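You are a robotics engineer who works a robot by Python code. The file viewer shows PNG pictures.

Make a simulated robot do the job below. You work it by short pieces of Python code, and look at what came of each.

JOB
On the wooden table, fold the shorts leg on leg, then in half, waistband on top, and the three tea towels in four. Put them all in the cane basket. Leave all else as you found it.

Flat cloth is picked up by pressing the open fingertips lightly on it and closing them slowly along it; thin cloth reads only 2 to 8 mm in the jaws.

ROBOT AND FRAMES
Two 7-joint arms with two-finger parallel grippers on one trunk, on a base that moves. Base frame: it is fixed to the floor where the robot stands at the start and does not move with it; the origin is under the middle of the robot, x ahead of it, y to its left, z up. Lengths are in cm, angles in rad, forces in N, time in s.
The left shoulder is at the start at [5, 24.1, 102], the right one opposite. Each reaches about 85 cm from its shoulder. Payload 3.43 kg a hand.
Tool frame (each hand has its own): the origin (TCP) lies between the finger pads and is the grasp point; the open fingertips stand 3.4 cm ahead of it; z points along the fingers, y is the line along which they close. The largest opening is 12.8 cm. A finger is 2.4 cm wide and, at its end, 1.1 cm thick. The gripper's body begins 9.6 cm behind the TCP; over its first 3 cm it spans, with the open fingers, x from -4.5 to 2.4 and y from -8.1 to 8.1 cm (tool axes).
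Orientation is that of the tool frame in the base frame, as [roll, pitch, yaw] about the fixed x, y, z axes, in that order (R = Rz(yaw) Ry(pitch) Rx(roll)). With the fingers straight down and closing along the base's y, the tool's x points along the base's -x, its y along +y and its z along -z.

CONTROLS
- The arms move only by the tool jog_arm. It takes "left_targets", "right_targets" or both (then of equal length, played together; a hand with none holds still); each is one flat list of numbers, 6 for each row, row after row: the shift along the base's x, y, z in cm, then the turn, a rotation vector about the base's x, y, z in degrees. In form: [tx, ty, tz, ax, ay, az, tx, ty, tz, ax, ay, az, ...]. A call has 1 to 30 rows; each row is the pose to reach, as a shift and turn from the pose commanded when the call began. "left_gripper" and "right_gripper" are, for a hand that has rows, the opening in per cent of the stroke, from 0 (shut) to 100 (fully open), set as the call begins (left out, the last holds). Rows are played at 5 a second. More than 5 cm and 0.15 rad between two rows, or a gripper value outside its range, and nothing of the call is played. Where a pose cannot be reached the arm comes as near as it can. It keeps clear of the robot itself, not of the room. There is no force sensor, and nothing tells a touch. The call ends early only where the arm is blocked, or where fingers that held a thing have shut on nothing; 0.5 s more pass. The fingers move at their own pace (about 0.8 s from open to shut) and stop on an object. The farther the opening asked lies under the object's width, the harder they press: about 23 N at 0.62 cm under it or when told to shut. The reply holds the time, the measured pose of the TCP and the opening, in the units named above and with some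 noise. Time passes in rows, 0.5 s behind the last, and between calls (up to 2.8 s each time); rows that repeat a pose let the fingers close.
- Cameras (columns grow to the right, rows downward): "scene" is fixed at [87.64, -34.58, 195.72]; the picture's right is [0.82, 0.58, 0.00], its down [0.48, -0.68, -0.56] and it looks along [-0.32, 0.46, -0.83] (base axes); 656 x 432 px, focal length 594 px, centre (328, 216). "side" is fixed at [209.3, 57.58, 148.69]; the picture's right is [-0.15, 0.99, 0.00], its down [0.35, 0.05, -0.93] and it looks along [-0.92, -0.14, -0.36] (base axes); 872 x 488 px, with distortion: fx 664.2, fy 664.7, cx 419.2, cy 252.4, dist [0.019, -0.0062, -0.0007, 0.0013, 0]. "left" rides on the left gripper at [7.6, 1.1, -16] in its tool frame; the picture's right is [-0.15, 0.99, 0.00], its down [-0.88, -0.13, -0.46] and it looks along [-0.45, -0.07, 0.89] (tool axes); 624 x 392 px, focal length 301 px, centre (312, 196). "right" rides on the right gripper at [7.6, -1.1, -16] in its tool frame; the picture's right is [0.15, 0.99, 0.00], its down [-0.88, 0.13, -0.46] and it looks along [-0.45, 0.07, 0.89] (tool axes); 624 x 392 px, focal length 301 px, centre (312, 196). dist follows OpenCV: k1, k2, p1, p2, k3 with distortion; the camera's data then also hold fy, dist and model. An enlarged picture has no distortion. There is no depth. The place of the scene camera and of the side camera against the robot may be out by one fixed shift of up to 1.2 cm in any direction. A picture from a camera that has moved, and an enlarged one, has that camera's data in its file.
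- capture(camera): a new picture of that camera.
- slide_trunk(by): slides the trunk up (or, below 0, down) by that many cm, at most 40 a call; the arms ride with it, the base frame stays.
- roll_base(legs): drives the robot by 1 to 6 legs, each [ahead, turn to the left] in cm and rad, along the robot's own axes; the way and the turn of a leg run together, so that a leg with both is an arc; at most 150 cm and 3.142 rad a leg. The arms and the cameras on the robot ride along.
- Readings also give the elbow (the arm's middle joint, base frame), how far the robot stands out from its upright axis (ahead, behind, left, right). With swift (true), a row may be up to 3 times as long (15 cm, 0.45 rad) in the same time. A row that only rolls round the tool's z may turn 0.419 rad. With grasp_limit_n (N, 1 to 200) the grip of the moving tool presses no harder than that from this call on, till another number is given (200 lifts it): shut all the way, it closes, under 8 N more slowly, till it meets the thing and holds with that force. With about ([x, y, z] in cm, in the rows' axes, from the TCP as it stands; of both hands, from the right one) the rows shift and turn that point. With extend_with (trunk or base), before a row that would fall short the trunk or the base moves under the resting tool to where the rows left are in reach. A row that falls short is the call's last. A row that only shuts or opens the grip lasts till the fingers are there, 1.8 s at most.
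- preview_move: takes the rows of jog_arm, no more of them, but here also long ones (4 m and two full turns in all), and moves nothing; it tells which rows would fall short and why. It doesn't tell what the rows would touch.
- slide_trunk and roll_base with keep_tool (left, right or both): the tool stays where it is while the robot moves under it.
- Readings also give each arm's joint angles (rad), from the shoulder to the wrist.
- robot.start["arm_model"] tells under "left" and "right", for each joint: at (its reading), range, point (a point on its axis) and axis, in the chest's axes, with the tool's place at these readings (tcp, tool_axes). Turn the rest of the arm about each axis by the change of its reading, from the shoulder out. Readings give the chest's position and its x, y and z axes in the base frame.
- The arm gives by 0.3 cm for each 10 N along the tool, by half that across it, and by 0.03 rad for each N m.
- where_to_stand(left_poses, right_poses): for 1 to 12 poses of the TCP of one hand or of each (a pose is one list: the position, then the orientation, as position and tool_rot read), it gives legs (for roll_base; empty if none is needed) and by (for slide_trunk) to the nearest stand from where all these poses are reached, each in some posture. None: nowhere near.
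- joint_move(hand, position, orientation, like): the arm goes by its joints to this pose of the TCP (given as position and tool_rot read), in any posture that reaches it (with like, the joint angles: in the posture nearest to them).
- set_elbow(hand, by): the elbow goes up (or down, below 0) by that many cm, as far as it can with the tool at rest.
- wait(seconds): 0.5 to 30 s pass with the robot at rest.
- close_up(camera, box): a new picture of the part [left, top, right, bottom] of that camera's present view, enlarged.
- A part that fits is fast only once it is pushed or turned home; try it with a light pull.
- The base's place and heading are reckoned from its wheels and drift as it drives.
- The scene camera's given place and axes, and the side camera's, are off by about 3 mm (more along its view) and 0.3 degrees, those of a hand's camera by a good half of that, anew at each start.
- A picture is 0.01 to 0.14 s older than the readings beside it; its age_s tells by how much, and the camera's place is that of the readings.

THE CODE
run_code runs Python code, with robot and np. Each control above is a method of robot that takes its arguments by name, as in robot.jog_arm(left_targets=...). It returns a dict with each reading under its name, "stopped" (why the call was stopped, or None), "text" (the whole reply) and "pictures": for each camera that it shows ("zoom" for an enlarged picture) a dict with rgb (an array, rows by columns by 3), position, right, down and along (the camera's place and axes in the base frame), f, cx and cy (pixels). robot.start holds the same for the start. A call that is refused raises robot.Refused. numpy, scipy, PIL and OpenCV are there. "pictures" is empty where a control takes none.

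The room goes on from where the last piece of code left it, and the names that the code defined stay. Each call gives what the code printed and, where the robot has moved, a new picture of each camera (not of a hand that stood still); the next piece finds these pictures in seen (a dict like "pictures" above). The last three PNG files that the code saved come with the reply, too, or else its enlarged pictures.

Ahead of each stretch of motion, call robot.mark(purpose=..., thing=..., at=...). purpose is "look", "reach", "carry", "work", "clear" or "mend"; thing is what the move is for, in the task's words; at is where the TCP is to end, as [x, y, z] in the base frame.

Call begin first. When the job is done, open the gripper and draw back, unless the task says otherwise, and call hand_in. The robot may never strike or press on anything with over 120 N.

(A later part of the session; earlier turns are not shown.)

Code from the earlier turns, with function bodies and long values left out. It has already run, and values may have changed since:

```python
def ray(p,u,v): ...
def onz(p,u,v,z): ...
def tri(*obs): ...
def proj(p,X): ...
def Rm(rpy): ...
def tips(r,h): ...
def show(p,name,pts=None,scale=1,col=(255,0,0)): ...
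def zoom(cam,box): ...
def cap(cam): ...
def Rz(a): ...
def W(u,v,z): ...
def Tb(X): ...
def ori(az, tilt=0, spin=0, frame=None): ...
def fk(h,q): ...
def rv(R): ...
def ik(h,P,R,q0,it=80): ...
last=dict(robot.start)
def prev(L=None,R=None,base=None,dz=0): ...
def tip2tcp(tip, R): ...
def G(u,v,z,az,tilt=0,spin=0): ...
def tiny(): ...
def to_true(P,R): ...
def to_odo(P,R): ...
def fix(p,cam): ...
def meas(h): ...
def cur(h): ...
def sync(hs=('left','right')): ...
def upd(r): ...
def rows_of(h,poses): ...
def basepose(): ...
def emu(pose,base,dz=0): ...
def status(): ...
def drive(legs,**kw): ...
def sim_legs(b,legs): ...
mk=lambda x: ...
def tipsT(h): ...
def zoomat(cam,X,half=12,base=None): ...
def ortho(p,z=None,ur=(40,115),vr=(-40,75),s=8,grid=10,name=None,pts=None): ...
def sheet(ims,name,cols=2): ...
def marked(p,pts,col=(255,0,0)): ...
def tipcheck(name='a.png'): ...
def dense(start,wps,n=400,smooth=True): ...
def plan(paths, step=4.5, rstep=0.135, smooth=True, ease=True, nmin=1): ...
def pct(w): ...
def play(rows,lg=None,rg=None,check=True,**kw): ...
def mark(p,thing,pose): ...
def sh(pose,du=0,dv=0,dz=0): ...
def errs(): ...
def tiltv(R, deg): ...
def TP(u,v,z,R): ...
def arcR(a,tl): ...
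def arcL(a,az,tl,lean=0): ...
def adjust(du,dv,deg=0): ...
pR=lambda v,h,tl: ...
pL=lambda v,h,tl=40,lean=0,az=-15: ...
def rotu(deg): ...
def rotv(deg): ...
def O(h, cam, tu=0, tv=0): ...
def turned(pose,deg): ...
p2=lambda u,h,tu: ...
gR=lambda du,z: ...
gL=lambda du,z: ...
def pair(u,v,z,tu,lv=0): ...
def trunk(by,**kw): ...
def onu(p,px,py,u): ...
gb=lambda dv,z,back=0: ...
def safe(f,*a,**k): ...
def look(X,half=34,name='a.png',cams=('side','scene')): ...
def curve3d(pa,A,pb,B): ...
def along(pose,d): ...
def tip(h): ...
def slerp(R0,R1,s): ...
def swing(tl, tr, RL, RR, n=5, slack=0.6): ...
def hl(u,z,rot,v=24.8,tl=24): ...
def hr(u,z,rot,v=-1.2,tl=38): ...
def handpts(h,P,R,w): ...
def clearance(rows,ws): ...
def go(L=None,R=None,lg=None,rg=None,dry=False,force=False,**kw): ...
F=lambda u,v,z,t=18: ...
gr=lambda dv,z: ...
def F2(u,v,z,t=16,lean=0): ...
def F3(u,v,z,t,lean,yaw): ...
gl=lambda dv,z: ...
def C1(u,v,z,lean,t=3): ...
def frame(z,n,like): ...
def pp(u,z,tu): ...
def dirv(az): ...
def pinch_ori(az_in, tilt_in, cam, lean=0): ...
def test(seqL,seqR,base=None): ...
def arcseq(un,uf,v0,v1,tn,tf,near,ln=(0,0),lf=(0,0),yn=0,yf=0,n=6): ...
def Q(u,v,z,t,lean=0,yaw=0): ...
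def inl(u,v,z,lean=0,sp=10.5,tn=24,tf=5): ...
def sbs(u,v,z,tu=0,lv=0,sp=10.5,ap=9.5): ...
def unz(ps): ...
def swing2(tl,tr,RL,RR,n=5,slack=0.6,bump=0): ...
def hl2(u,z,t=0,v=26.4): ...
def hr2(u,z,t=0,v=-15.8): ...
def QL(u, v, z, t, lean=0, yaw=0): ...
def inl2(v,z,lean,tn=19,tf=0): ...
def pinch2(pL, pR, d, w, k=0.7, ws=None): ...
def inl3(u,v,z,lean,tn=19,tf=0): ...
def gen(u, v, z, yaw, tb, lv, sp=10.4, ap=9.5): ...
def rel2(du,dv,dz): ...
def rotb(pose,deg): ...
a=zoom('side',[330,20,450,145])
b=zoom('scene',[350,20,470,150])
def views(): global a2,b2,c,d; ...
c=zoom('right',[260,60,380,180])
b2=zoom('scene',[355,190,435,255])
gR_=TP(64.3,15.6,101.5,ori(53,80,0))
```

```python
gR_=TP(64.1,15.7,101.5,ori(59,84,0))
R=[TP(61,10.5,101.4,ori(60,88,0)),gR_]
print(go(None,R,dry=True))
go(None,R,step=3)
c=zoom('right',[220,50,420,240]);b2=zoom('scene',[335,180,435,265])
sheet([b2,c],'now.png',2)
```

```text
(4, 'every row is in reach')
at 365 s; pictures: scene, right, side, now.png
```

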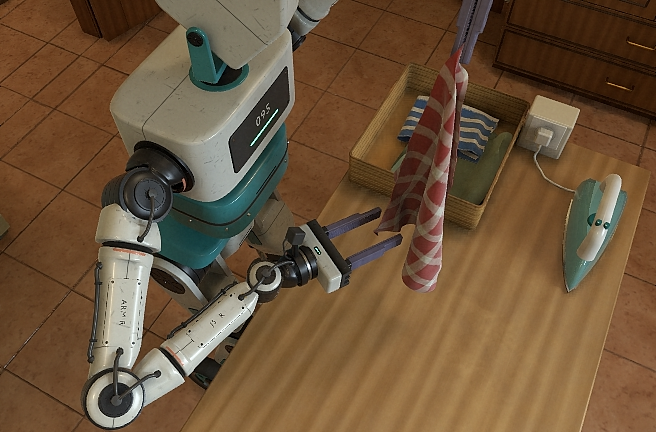

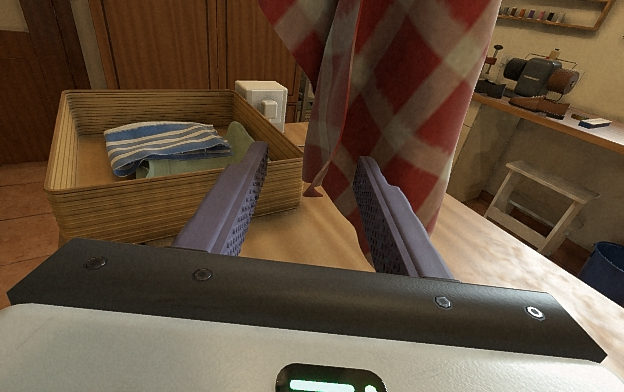

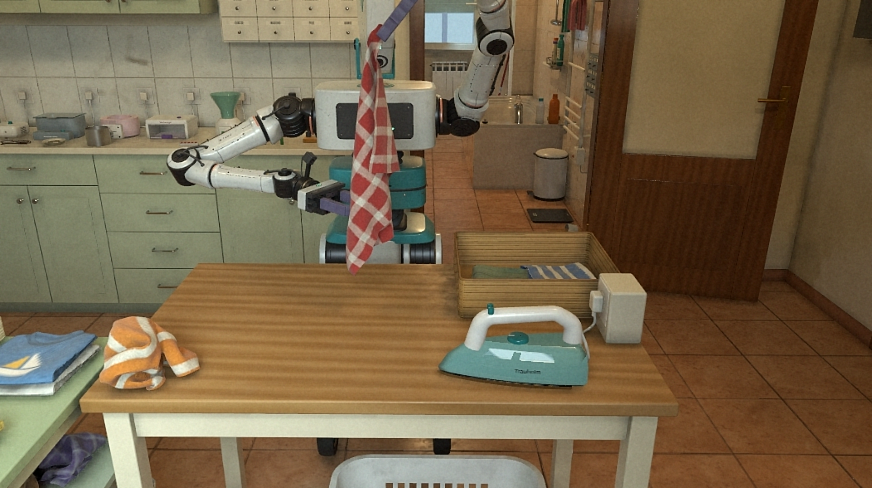

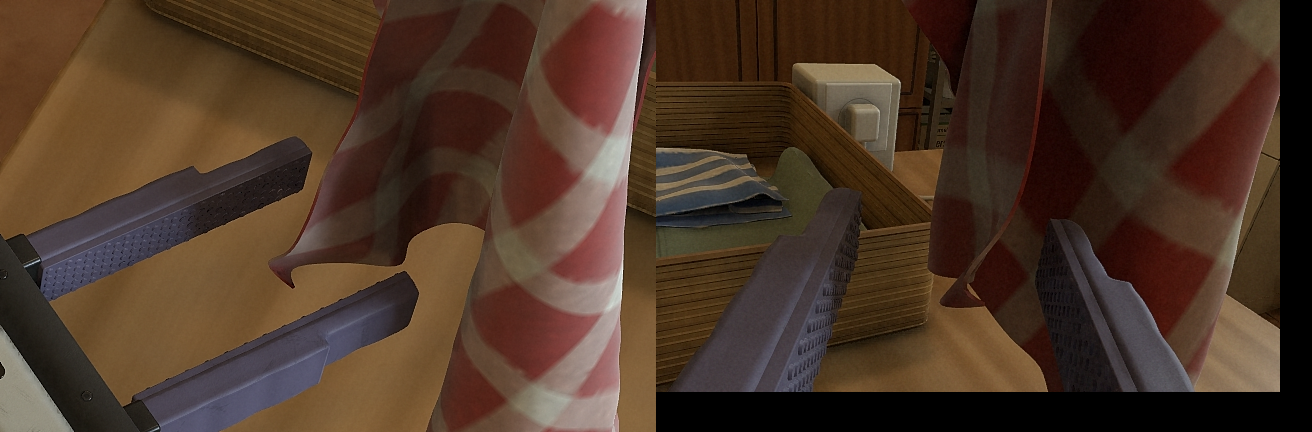

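```python
safe(go,None,[along(gR_,0.2)],rg=0,nmin=5,ease=False)
print(last['right_width'],np.linalg.norm(tip('left')-tip('right')))
assert 0.08<last['right_width']<0.6
L,R=swing2((59.5,26.5,114.5),(59.5,-13.5,113.3),ori(-90,40,180),ori(90,10,0),6,0.6,6)
print(go(L,R,dry=True))
mark('work','red tea towel, spread it',L[-1])
go(L,R,step=4.0)
status()
a=zoom('side',[200,110,500,290]); b=zoom('scene',[230,110,480,400])
sheet([a,b],'now.png',2)
```

```text
0.21 39.9338495830837
(12, 'right hand would fall short: row 3, 4, 5, 6, 7, 8, 9, 10, 11, 12 (row 3: joint 3, 4, 7 at its end (1 is at the shoulder); short by 2.2 cm and 0.07 rad; another posture of the arm reaches the last pose; with extend_with the robot looks for a place from which the rows are in reach)')
Traceback (most recent call last):
  File "code168", line 7, in <module>
    go(L,R,step=4.0)
    ~~^^^^^^^^^^^^^^
  File "code59", line 37, in go
    return _go(L,R,lg=lg,rg=rg,dry=dry,**kw)
  File "code13", line 49, in go
    return play(rows,lg,rg,check,**kw)
  File "code13", line 33, in play
    if 'every row is in reach' not in t: raise RuntimeError('preview: '+t)
                                         ^^^^^^^^^^^^^^^^^^^^^^^^^^^^^^^^^
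RuntimeError: preview: right hand would fall short: row 3, 4, 5, 6, 7, 8, 9, 10, 11, 12, 13 (row 3: joint 3, 4, 7 at its end (1 is at the shoulder); short by 1.1 cm and 0.035 rad; another posture of the arm reaches the last pose; with extend_with the robot looks for a place from which the rows are in reach)
at 368 s; pictures: scene, right, side
```

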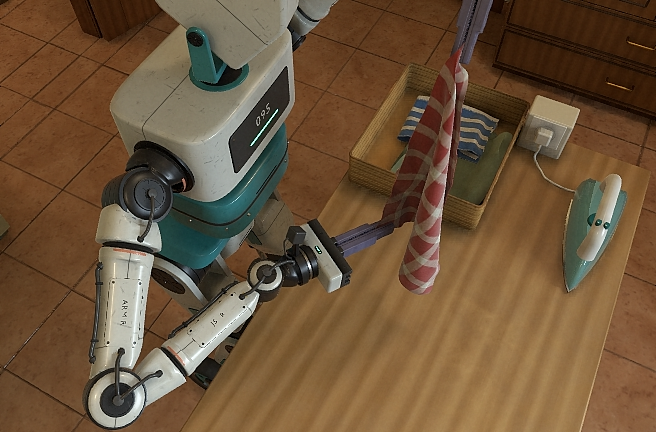

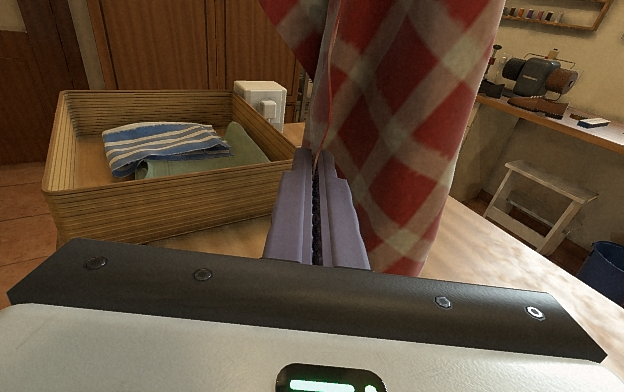

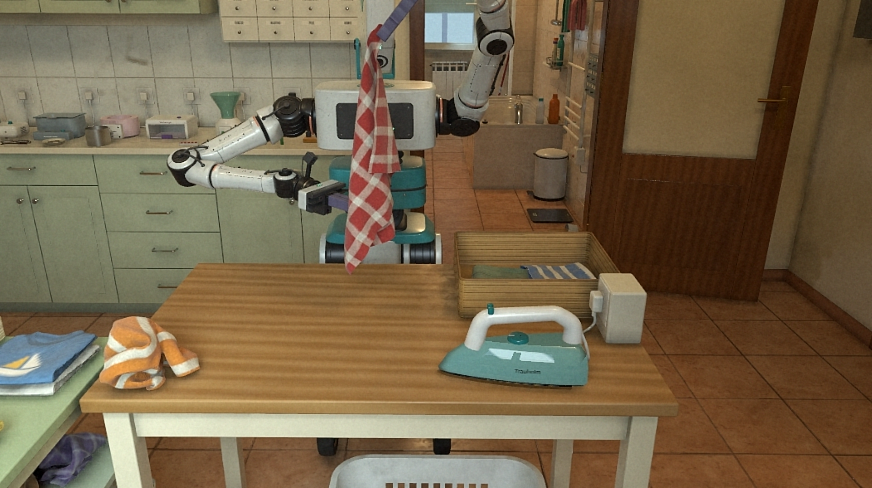

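```python
status()
L,R=swing2((60,26.5,114.5),(60,-13.5,113.3),ori(-90,40,180),ori(90,10,0),6,0.6,6)
bow=[3,6,7,6,3.5,0]
L=[sh(p,x*0.6,0,0) for p,x in zip(L,bow)]
R=[(sh(p,x,0,0)[0],ori(a,t,0)) for p,x,a,t in zip(R,bow,(72,82,88,90,90,90),(74,60,46,33,21,10))]
R=[TP(*(Tb(q[0]+3.4*p[1][:,2])),q[1]) for p,q in zip(swing2((60,26.5,114.5),(60,-13.5,113.3),ori(-90,40,180),ori(90,10,0),6,0.6,6)[1],R)]
print([round(float(np.linalg.norm(l[0]+3.4*l[1][:,2]-r[0]-3.4*r[1][:,2])),1) for l,r in zip(L,R)])
print(go(L,R,dry=True))
```

```text
left tcp(uvz) [ 68.78  21.18 143.6 ] err [ 0.    0.01 -0.  ] rot err 0.003 w 0.2 q [ 2.42  0.24 -1.63  0.62  2.58 -1.83 -0.72] elbow [ 47.33  44.68 140.8 ]
right tcp(uvz) [ 62.41  12.96 101.84] err [-0.05 -0.01  0.01] rot err 0.003 w 0.21 q [ 0.76  1.08 -1.31  2.42 -0.36 -0.31 -1.78] elbow [ 41.64 -35.8  106.5 ]
base [23.35 13.87  2.31] chest z 117.96 t 368.1 stopped None
[39.5, 39.3, 39.2, 39.4, 39.7, 40.0]
(14, 'every row is in reach')
at 369 s; pictures: scene, side
```

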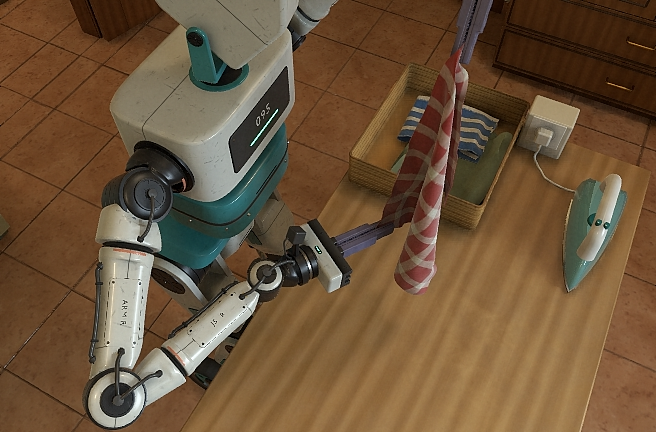

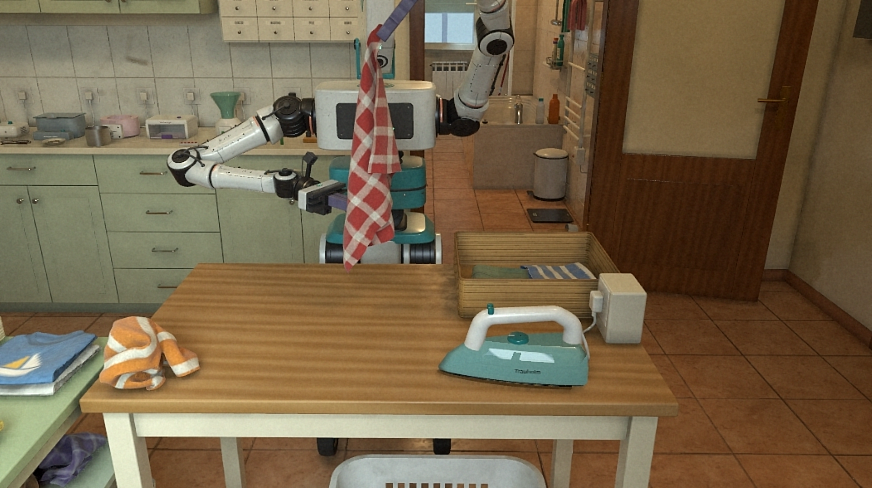

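```python
L0,R0=swing2((60,26.5,114.5),(60,-13.5,113.3),ori(-90,40,180),ori(90,10,0),6,0.6,6)
tp=lambda p:Tb(p[0]+3.4*p[1][:,2])
R=[TP(*(tp(p)+[x,0,0]),ori(a,t,0)) for p,x,a,t in zip(R0,bow,(86,90,90,90,90,90),(84,68,52,36,22,10))]
chk=[inl2(20,95,0),inl2(28,81,-3),inl2(3,82,0)]
print(prev(L+[TP(65,27,100,ori(45,0,0))]+unz(chk)[0],R+[TP(62,0,100,rotv(12)@ori(50,10,0))]+unz(chk)[1]))
mark('work','red tea towel, spread it',L[-1])
go(L,R,step=4.0)
status()
a=zoom('side',[200,110,500,290]); b=zoom('scene',[230,110,480,400])
sheet([a,b],'now.png',2)
```

```text
every row is in reach
left tcp(uvz) [ 60.02  28.72 117.13] err [0.02 0.04 0.03] rot err 0.005 w 0.2 q [ 2.15  1.07 -1.69  1.96  2.42 -1.27 -0.7 ] elbow [ 40.28  65.05 126.9 ]
right tcp(uvz) [ 59.96 -14.07 116.66] err [-0.04  0.02  0.01] rot err 0.002 w 0.21 q [ 2.02  1.17 -1.36  1.9  -1.04  1.95 -0.62] elbow [ 42.47 -37.13 124.4 ]
base [23.35 13.87  2.31] chest z 117.97 t 372.6 stopped None
at 373 s; pictures: scene, right, left, side, now.png
```

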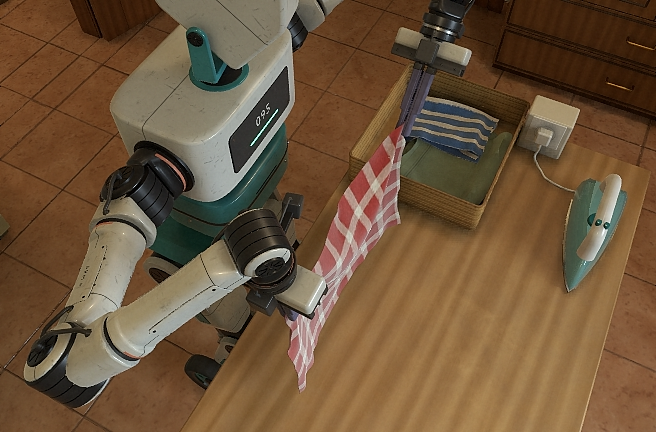

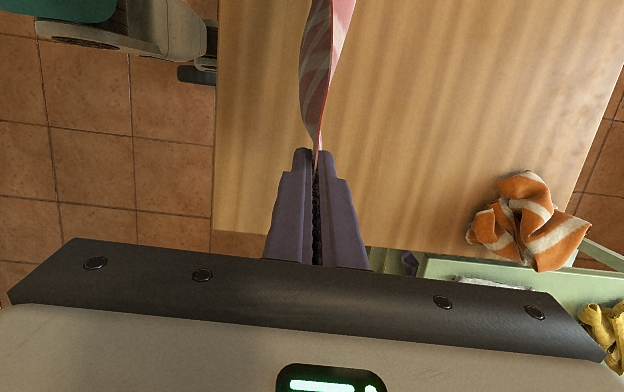

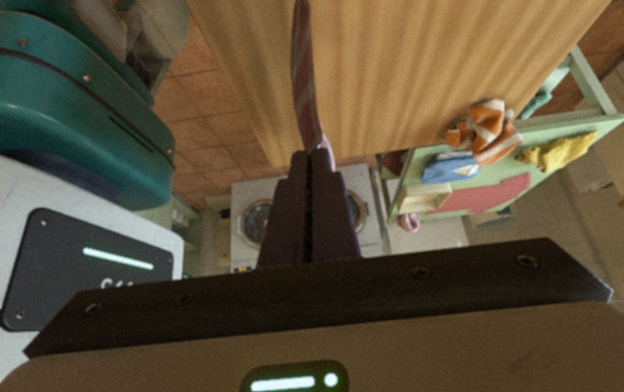

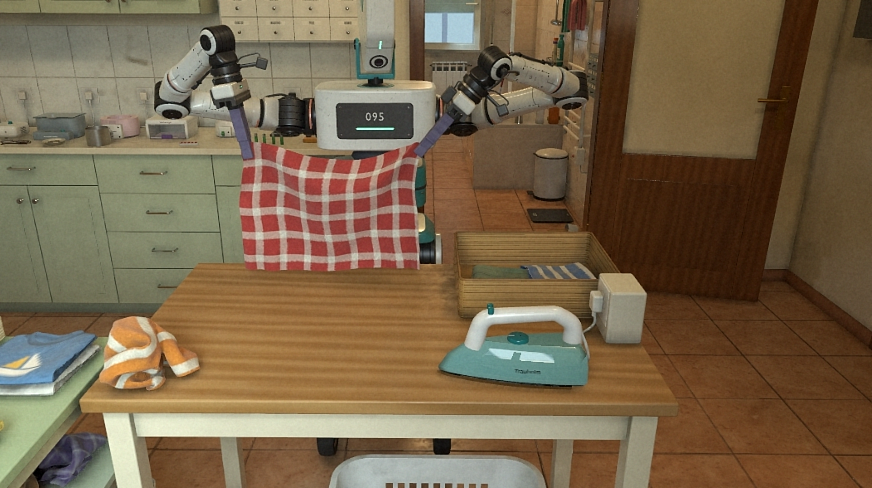

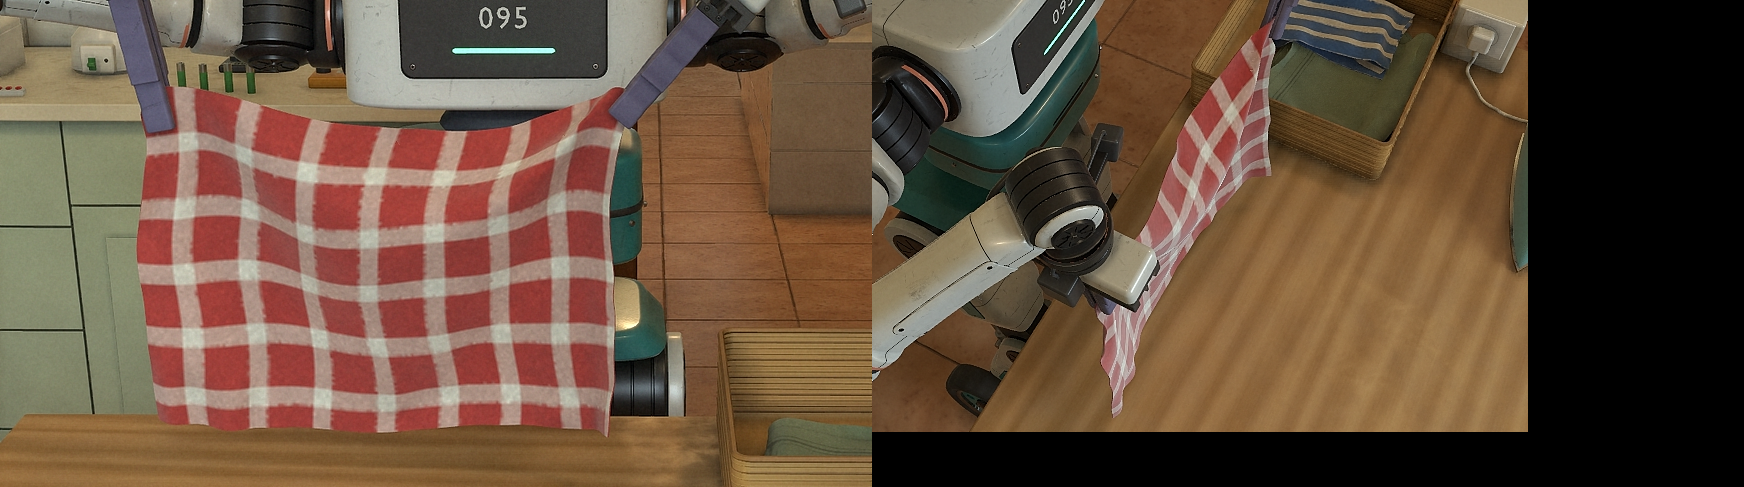

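```python
for o in(((a,162,423),(b,1114-872,416)),((a,608,436),(b,1270-872,176))):
    X,e=tri(*o);print(Tb(X).round(1),e)
for p in((170,86),(618,88),(410,128),(145,135),(622,135),(380,432)): print(p,onu(a,*p,60).round(1))
print(curve3d(a,[(170,86),(230,98),(320,120),(410,128),(500,126),(560,112),(618,88)],b,[(235,290),(268,235),(292,172),(315,115),(350,65),(392,25)]).round(1))
```

```text
[ 60.4 -16.1  85.6] [0.26, 0.26]
[63.4 25.7 86. ] [0.03, 0.03]
(170, 86) [ 60.  -12.4 117.3]
(618, 88) [ 60.   26.6 117.3]
(410, 128) [ 60.    8.4 113.7]
(145, 135) [ 60. -15. 113.]
(622, 135) [ 60.   27.  113.1]
(380, 432) [60.   4.4 84.9]
[[ 60.  -12.4 117.3   0. ]
 [ 59.6  -7.3 116.2   0. ]
 [ 58.    0.2 113.9   0. ]
 [ 56.5   7.9 112.9   0. ]
 [ 56.1  16.  113.    0. ]
 [ 57.2  21.4 114.5   0. ]
 [ 59.   26.3 116.7   1. ]]
at 373 s; pictures: none, as the robot has not moved
```

```python
def hl3(u,z,t=0,v=24.6): return TP(u,v,z,rotv(t)@ori(-90,30,180))
def hr3(u,z,t=0,v=-16.8): return TP(u,v,z,rotv(t)@ori(90,10,0))
sL,sR=28.6,27.7
way=[(56.5,-2.2),(57.8,-0.4),(61.0,1.3),(64.2,4.3),(68.8,9.0),(73.8,14.2)]
L=[hl3(u,80.2+sL-l) for u,l in way];R=[hr3(u,80.2+sR-l) for u,l in way]
print(go(L+[hl3(67.5,88.5,18),hl3(61,81.9,33)],R+[hr3(67.8,88,22),hr3(62,81.7,42)],dry=True))
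mark('work','red tea towel, first fold',L[-1])
go(L,R,step=2.2)
status()
a=zoom('side',[180,160,500,340]); b=zoom('scene',[250,190,500,420])
sheet([a,ortho(b,80.2,(50,82),(-24,36),14),cap('left'),cap('right')],'now.png',2)
```

```text
clearance {('left', 'basket right'): (0.0, 13), ('left', 'basket near'): (0.7, 13)}
(14, 'right hand would fall short: row 14 (row 14: joint 3, 5 at its end (1 is at the shoulder); short by 0.4 cm and 0.017 rad; another posture of the arm reaches the last pose; with extend_with the robot looks for a place from which the rows are in reach)')
left tcp(uvz) [73.82 26.29 97.58] err [ 0.02 -0.01  0.04] rot err 0.001 w 0.2 q [ 1.77  0.69 -1.87  1.54  2.15 -1.06 -0.93] elbow [ 51.23  57.47 122.5 ]
right tcp(uvz) [ 73.76 -17.4   96.98] err [-0.04 -0.01 -0.07] rot err 0.001 w 0.21 q [ 1.62  1.05 -1.57  1.55 -1.4   1.52 -1.03] elbow [ 46.99 -35.14 118.9 ]
base [23.35 13.87  2.31] chest z 117.97 t 379.5 stopped None
at 380 s; pictures: scene, right, left, side, now.png
```

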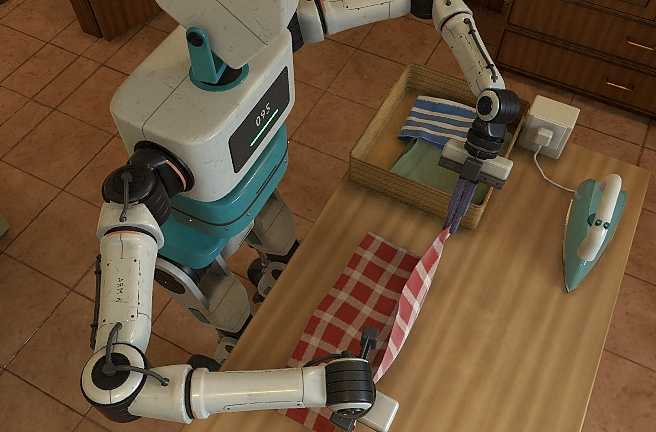

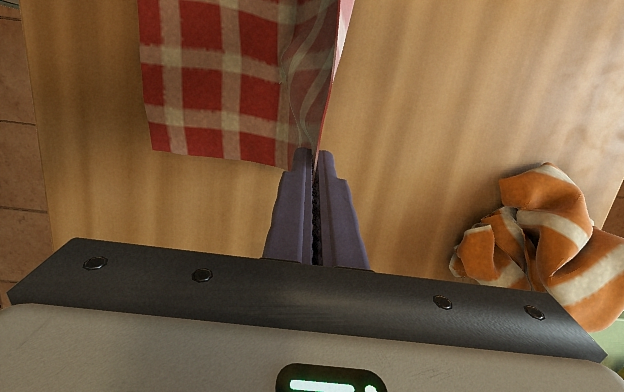

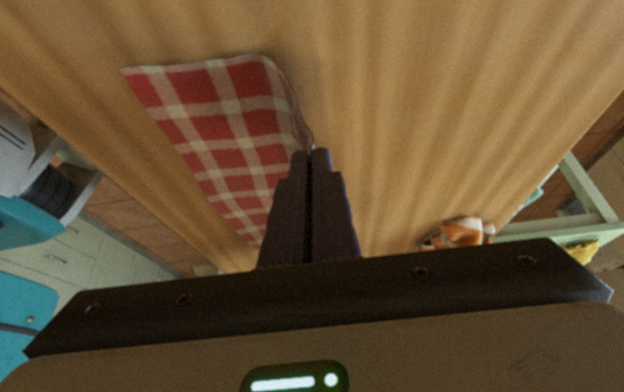

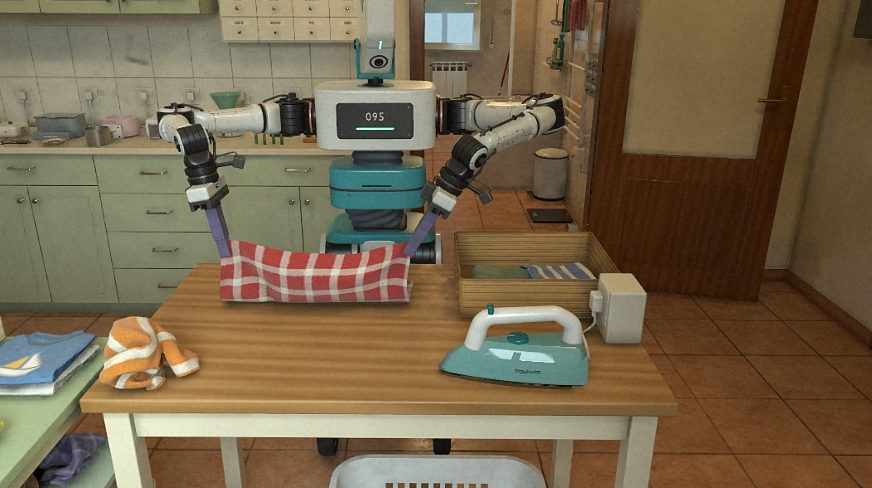

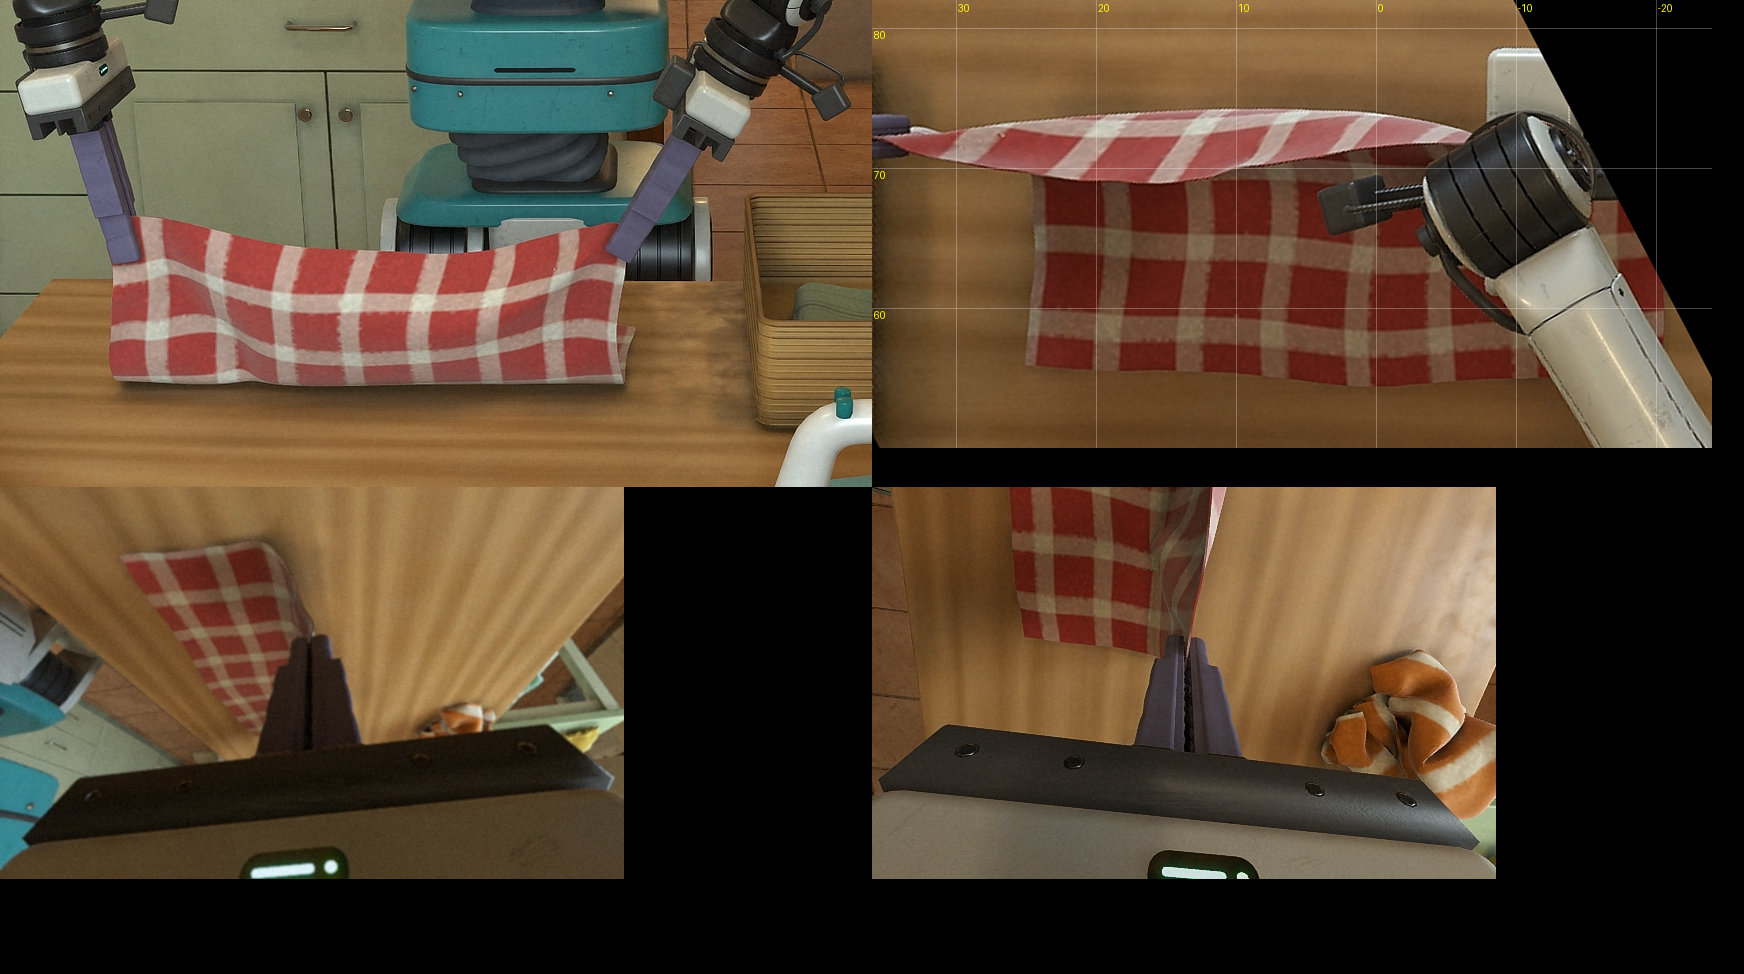

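```python
pr=cap('right');pl=cap('left')
print(Tb(onz(pr,152,150,80.1)).round(1),Tb(onz(pl,120,69,80.1)).round(1),Tb(onz(pr,285,170,80.3)).round(1))
def hl3(u,z,t=0,v=23.4,ln=20): return TP(u,v,z,rotv(t)@ori(-90,ln,180))
def hr3(u,z,t=0,v=-18.9,ln=16): return TP(u,v,z,rotv(t)@ori(90,ln,0))
for tl,tr in((28,32),(32,38)):
    L=[hl3(66,88.8,tl/2,23.9,25),hl3(58.3,81.8,tl)];R=[hr3(66.5,88,tr/2,-18.1,13),hr3(59.2,81.7,tr)]
    L2=[hl3(56.5,82.2,tl-6,23.5),hl3(53.6,82.8,tl-16,23.6),hl3(54.5,88,4,23.6)];R2=[hr3(57,82.2,tr-6),hr3(53.4,82.8,tr-16),hr3(54.5,88,10)]
    print(go(L+L2,R+R2,dry=True))
```

```text
[ 56.6 -20.1  80.1] [56.2 25.5 80.1] [ 71.5 -20.2  80.3]
(10, 'every row is in reach')
(11, 'every row is in reach')
at 380 s; pictures: scene, side
```

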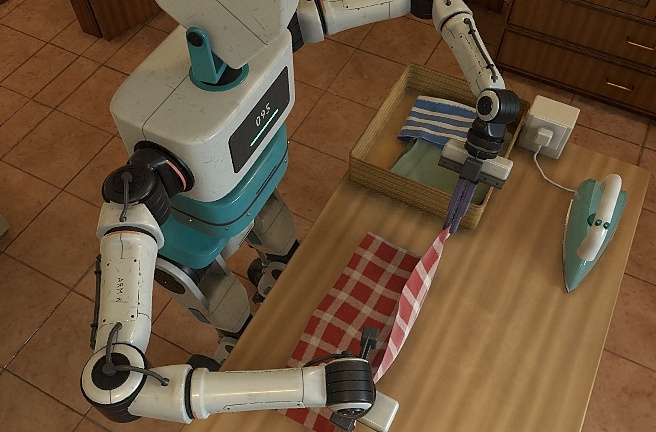

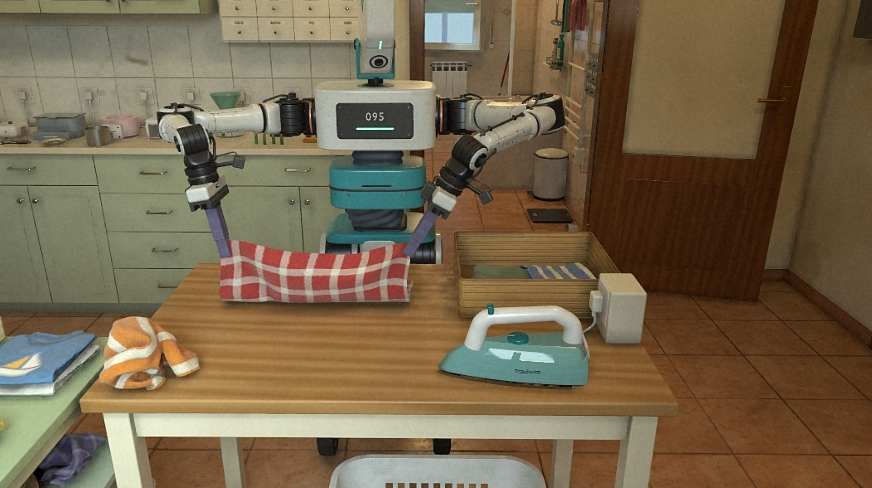

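```python
for ln in(26,23,20):
    L=[hl3(66,88.8,14,23.9,28),hl3(58.3,81.8,28,23.6,ln)];R=[hr3(67,88,19,-18.0,14),hr3(59.9,81.7,38,-18.6)]
    rows=plan({'left':L,'right':R},2.2,0.1)
    cl=clearance(rows,{'left':2.2,'right':2.2});print(ln,cl)
    if not any(v[0]<1.5 for k,v in cl.items() if 'basket' in k[1]): break
go(L,R,step=2.2,rstep=0.1)
status()
a=zoom('side',[180,200,500,380]); b=zoom('scene',[250,190,500,432])
sheet([a,ortho(b,80.6,(48,80),(-24,36),14),cap('left'),cap('right')],'now.png',2)
```

```text
26 {}
left tcp(uvz) [56.81 25.13 84.5 ] err [-0.06  0.04  0.  ] rot err 0.006 w 0.2 q [ 1.44  0.96 -2.12  2.44  0.38 -0.82  0.21] elbow [ 45.21  63.46 114.3 ]
right tcp(uvz) [ 57.83 -19.55  84.22] err [-0.06 -0.01 -0.06] rot err 0.003 w 0.21 q [ 1.31  1.85 -2.06  2.35 -2.56  0.35 -0.61] elbow [ 23.33 -40.42 118.8 ]
base [23.35 13.87  2.31] chest z 117.97 t 382.6 stopped None
at 383 s; pictures: scene, right, left, side, now.png
```

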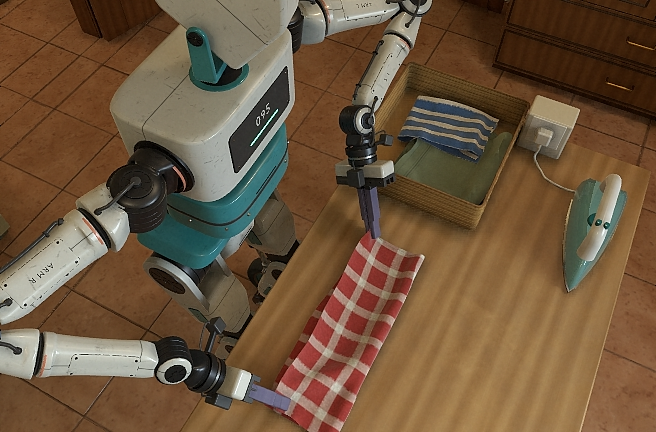

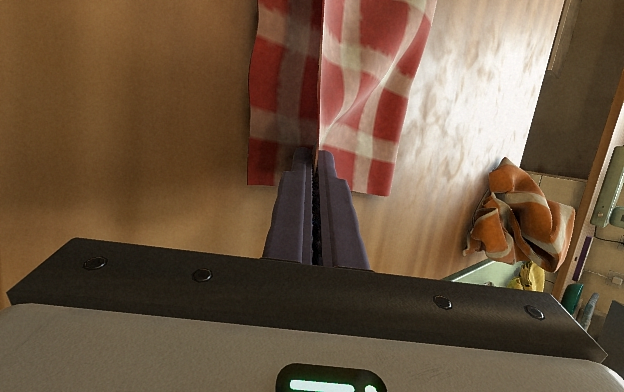

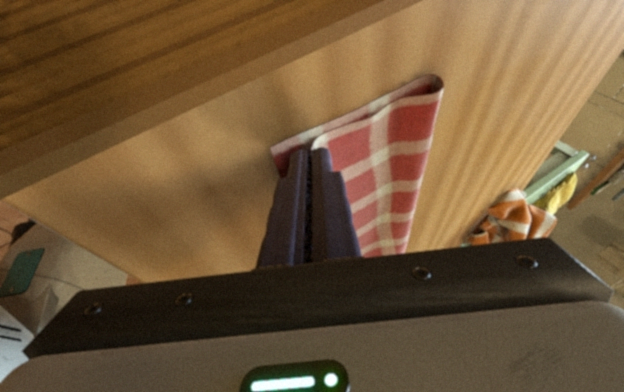

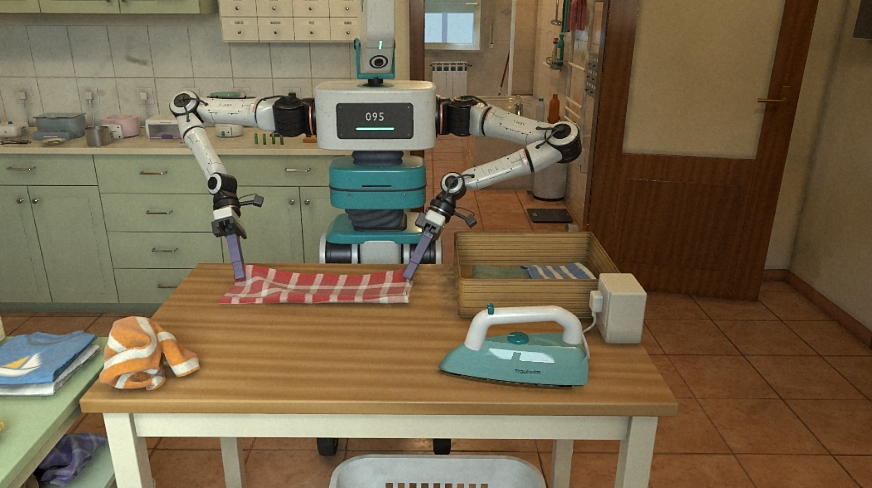

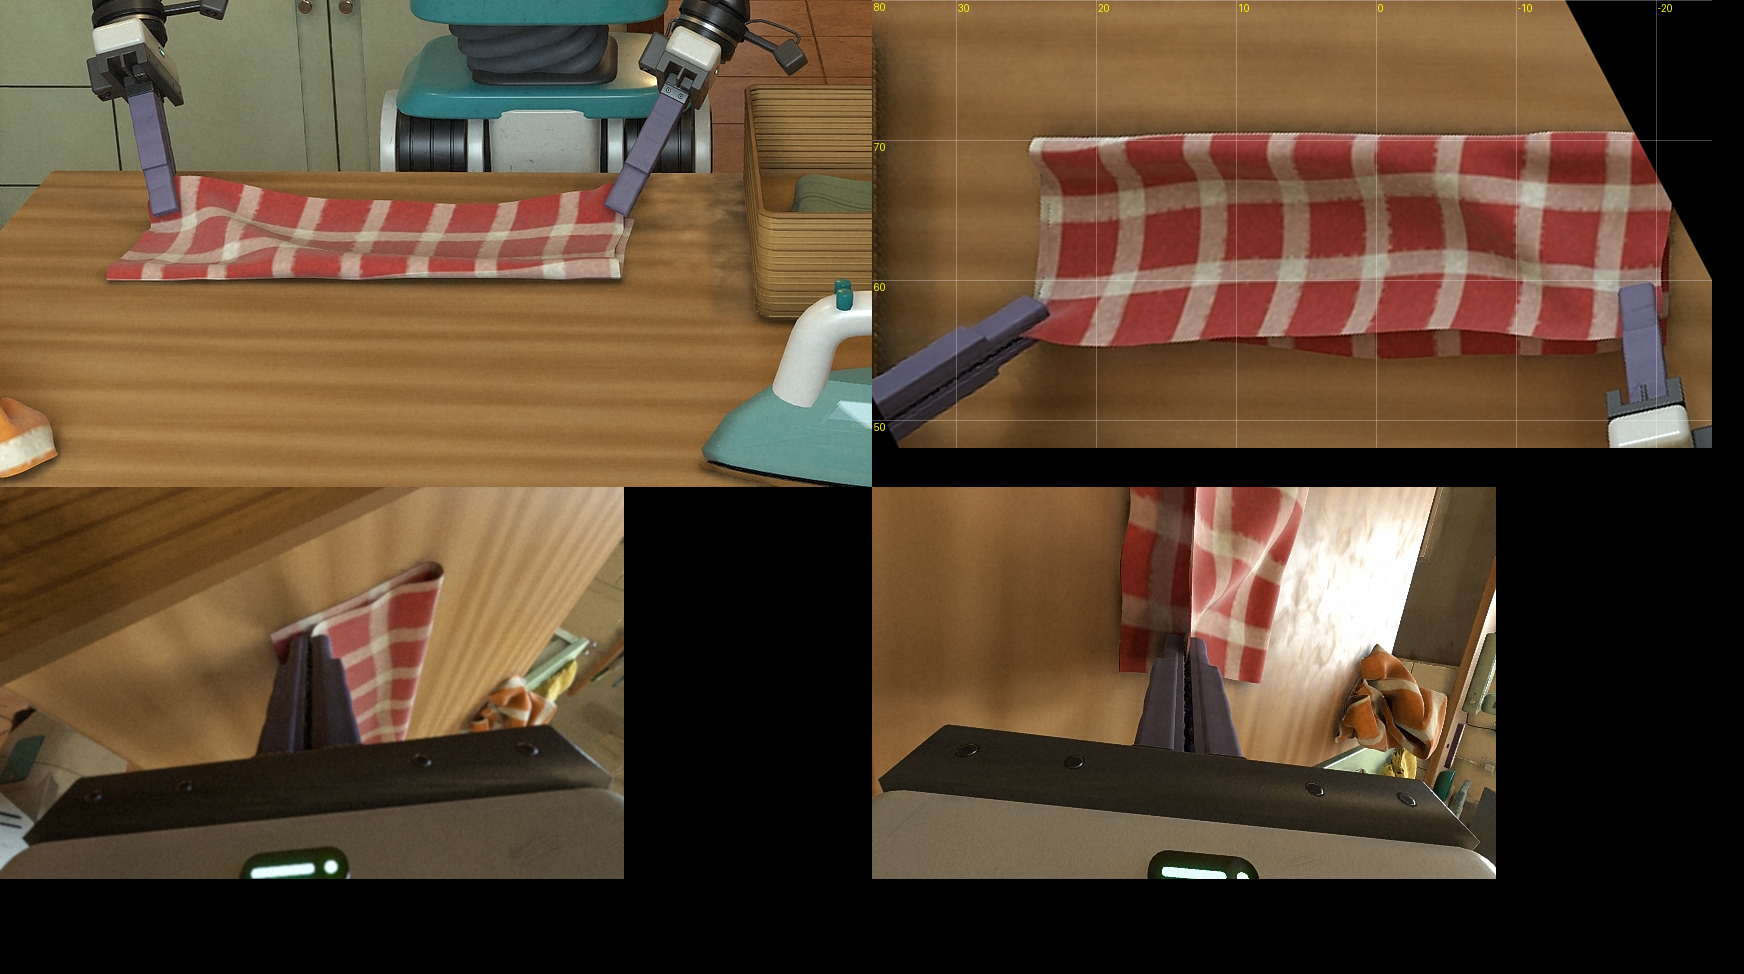

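```python
L=[hl3(58.1,82.1,27,23.6,26),hl3(56.5,82.2,22,23.7,26),hl3(53.6,82.8,11,23.8,26),hl3(55,88,3,23.8,20)]
R=[hr3(59.6,82.0,38,-18.6),hr3(57.2,82.2,32,-18.7),hr3(53.2,82.8,20,-18.8,20),hr3(55,88,12,-17,26)]
print(go(L,R,lg=2.2,rg=2.2,dry=True))
mark('clear','red tea towel',L[-1])
safe(go,L[:1],R[:1],lg=2.2,rg=2.2,nmin=2)
go(L[1:],R[1:],step=2.5,rstep=0.12)
status()
a=zoom('side',[180,200,500,380]); b=zoom('scene',[250,190,500,432])
sheet([a,ortho(b,80.4,(48,80),(-24,36),14)],'now.png',2)
for h in('left','right'):
    T=tipsT(h)
tipcheck()
```

```text
(6, 'every row is in reach')
left tcp(uvz) [54.84 24.94 91.22] err [ 0.01 -0.02  0.03] rot err 0.008 w 2.18 q [ 1.89  0.82 -2.1   2.35  1.51 -0.85 -0.14] elbow [ 48.04  60.64 124.  ]
right tcp(uvz) [ 54.29 -18.51  91.05] err [-0.08 -0.02  0.06] rot err 0.004 w 2.21 q [ 1.1   1.87 -1.43  2.29 -1.27  0.89 -1.33] elbow [ 23.75 -40.27 121.5 ]
base [23.34 13.87  2.31] chest z 117.96 t 385.6 stopped None
at 386 s; pictures: scene, right, left, side, now.png, a.png
```

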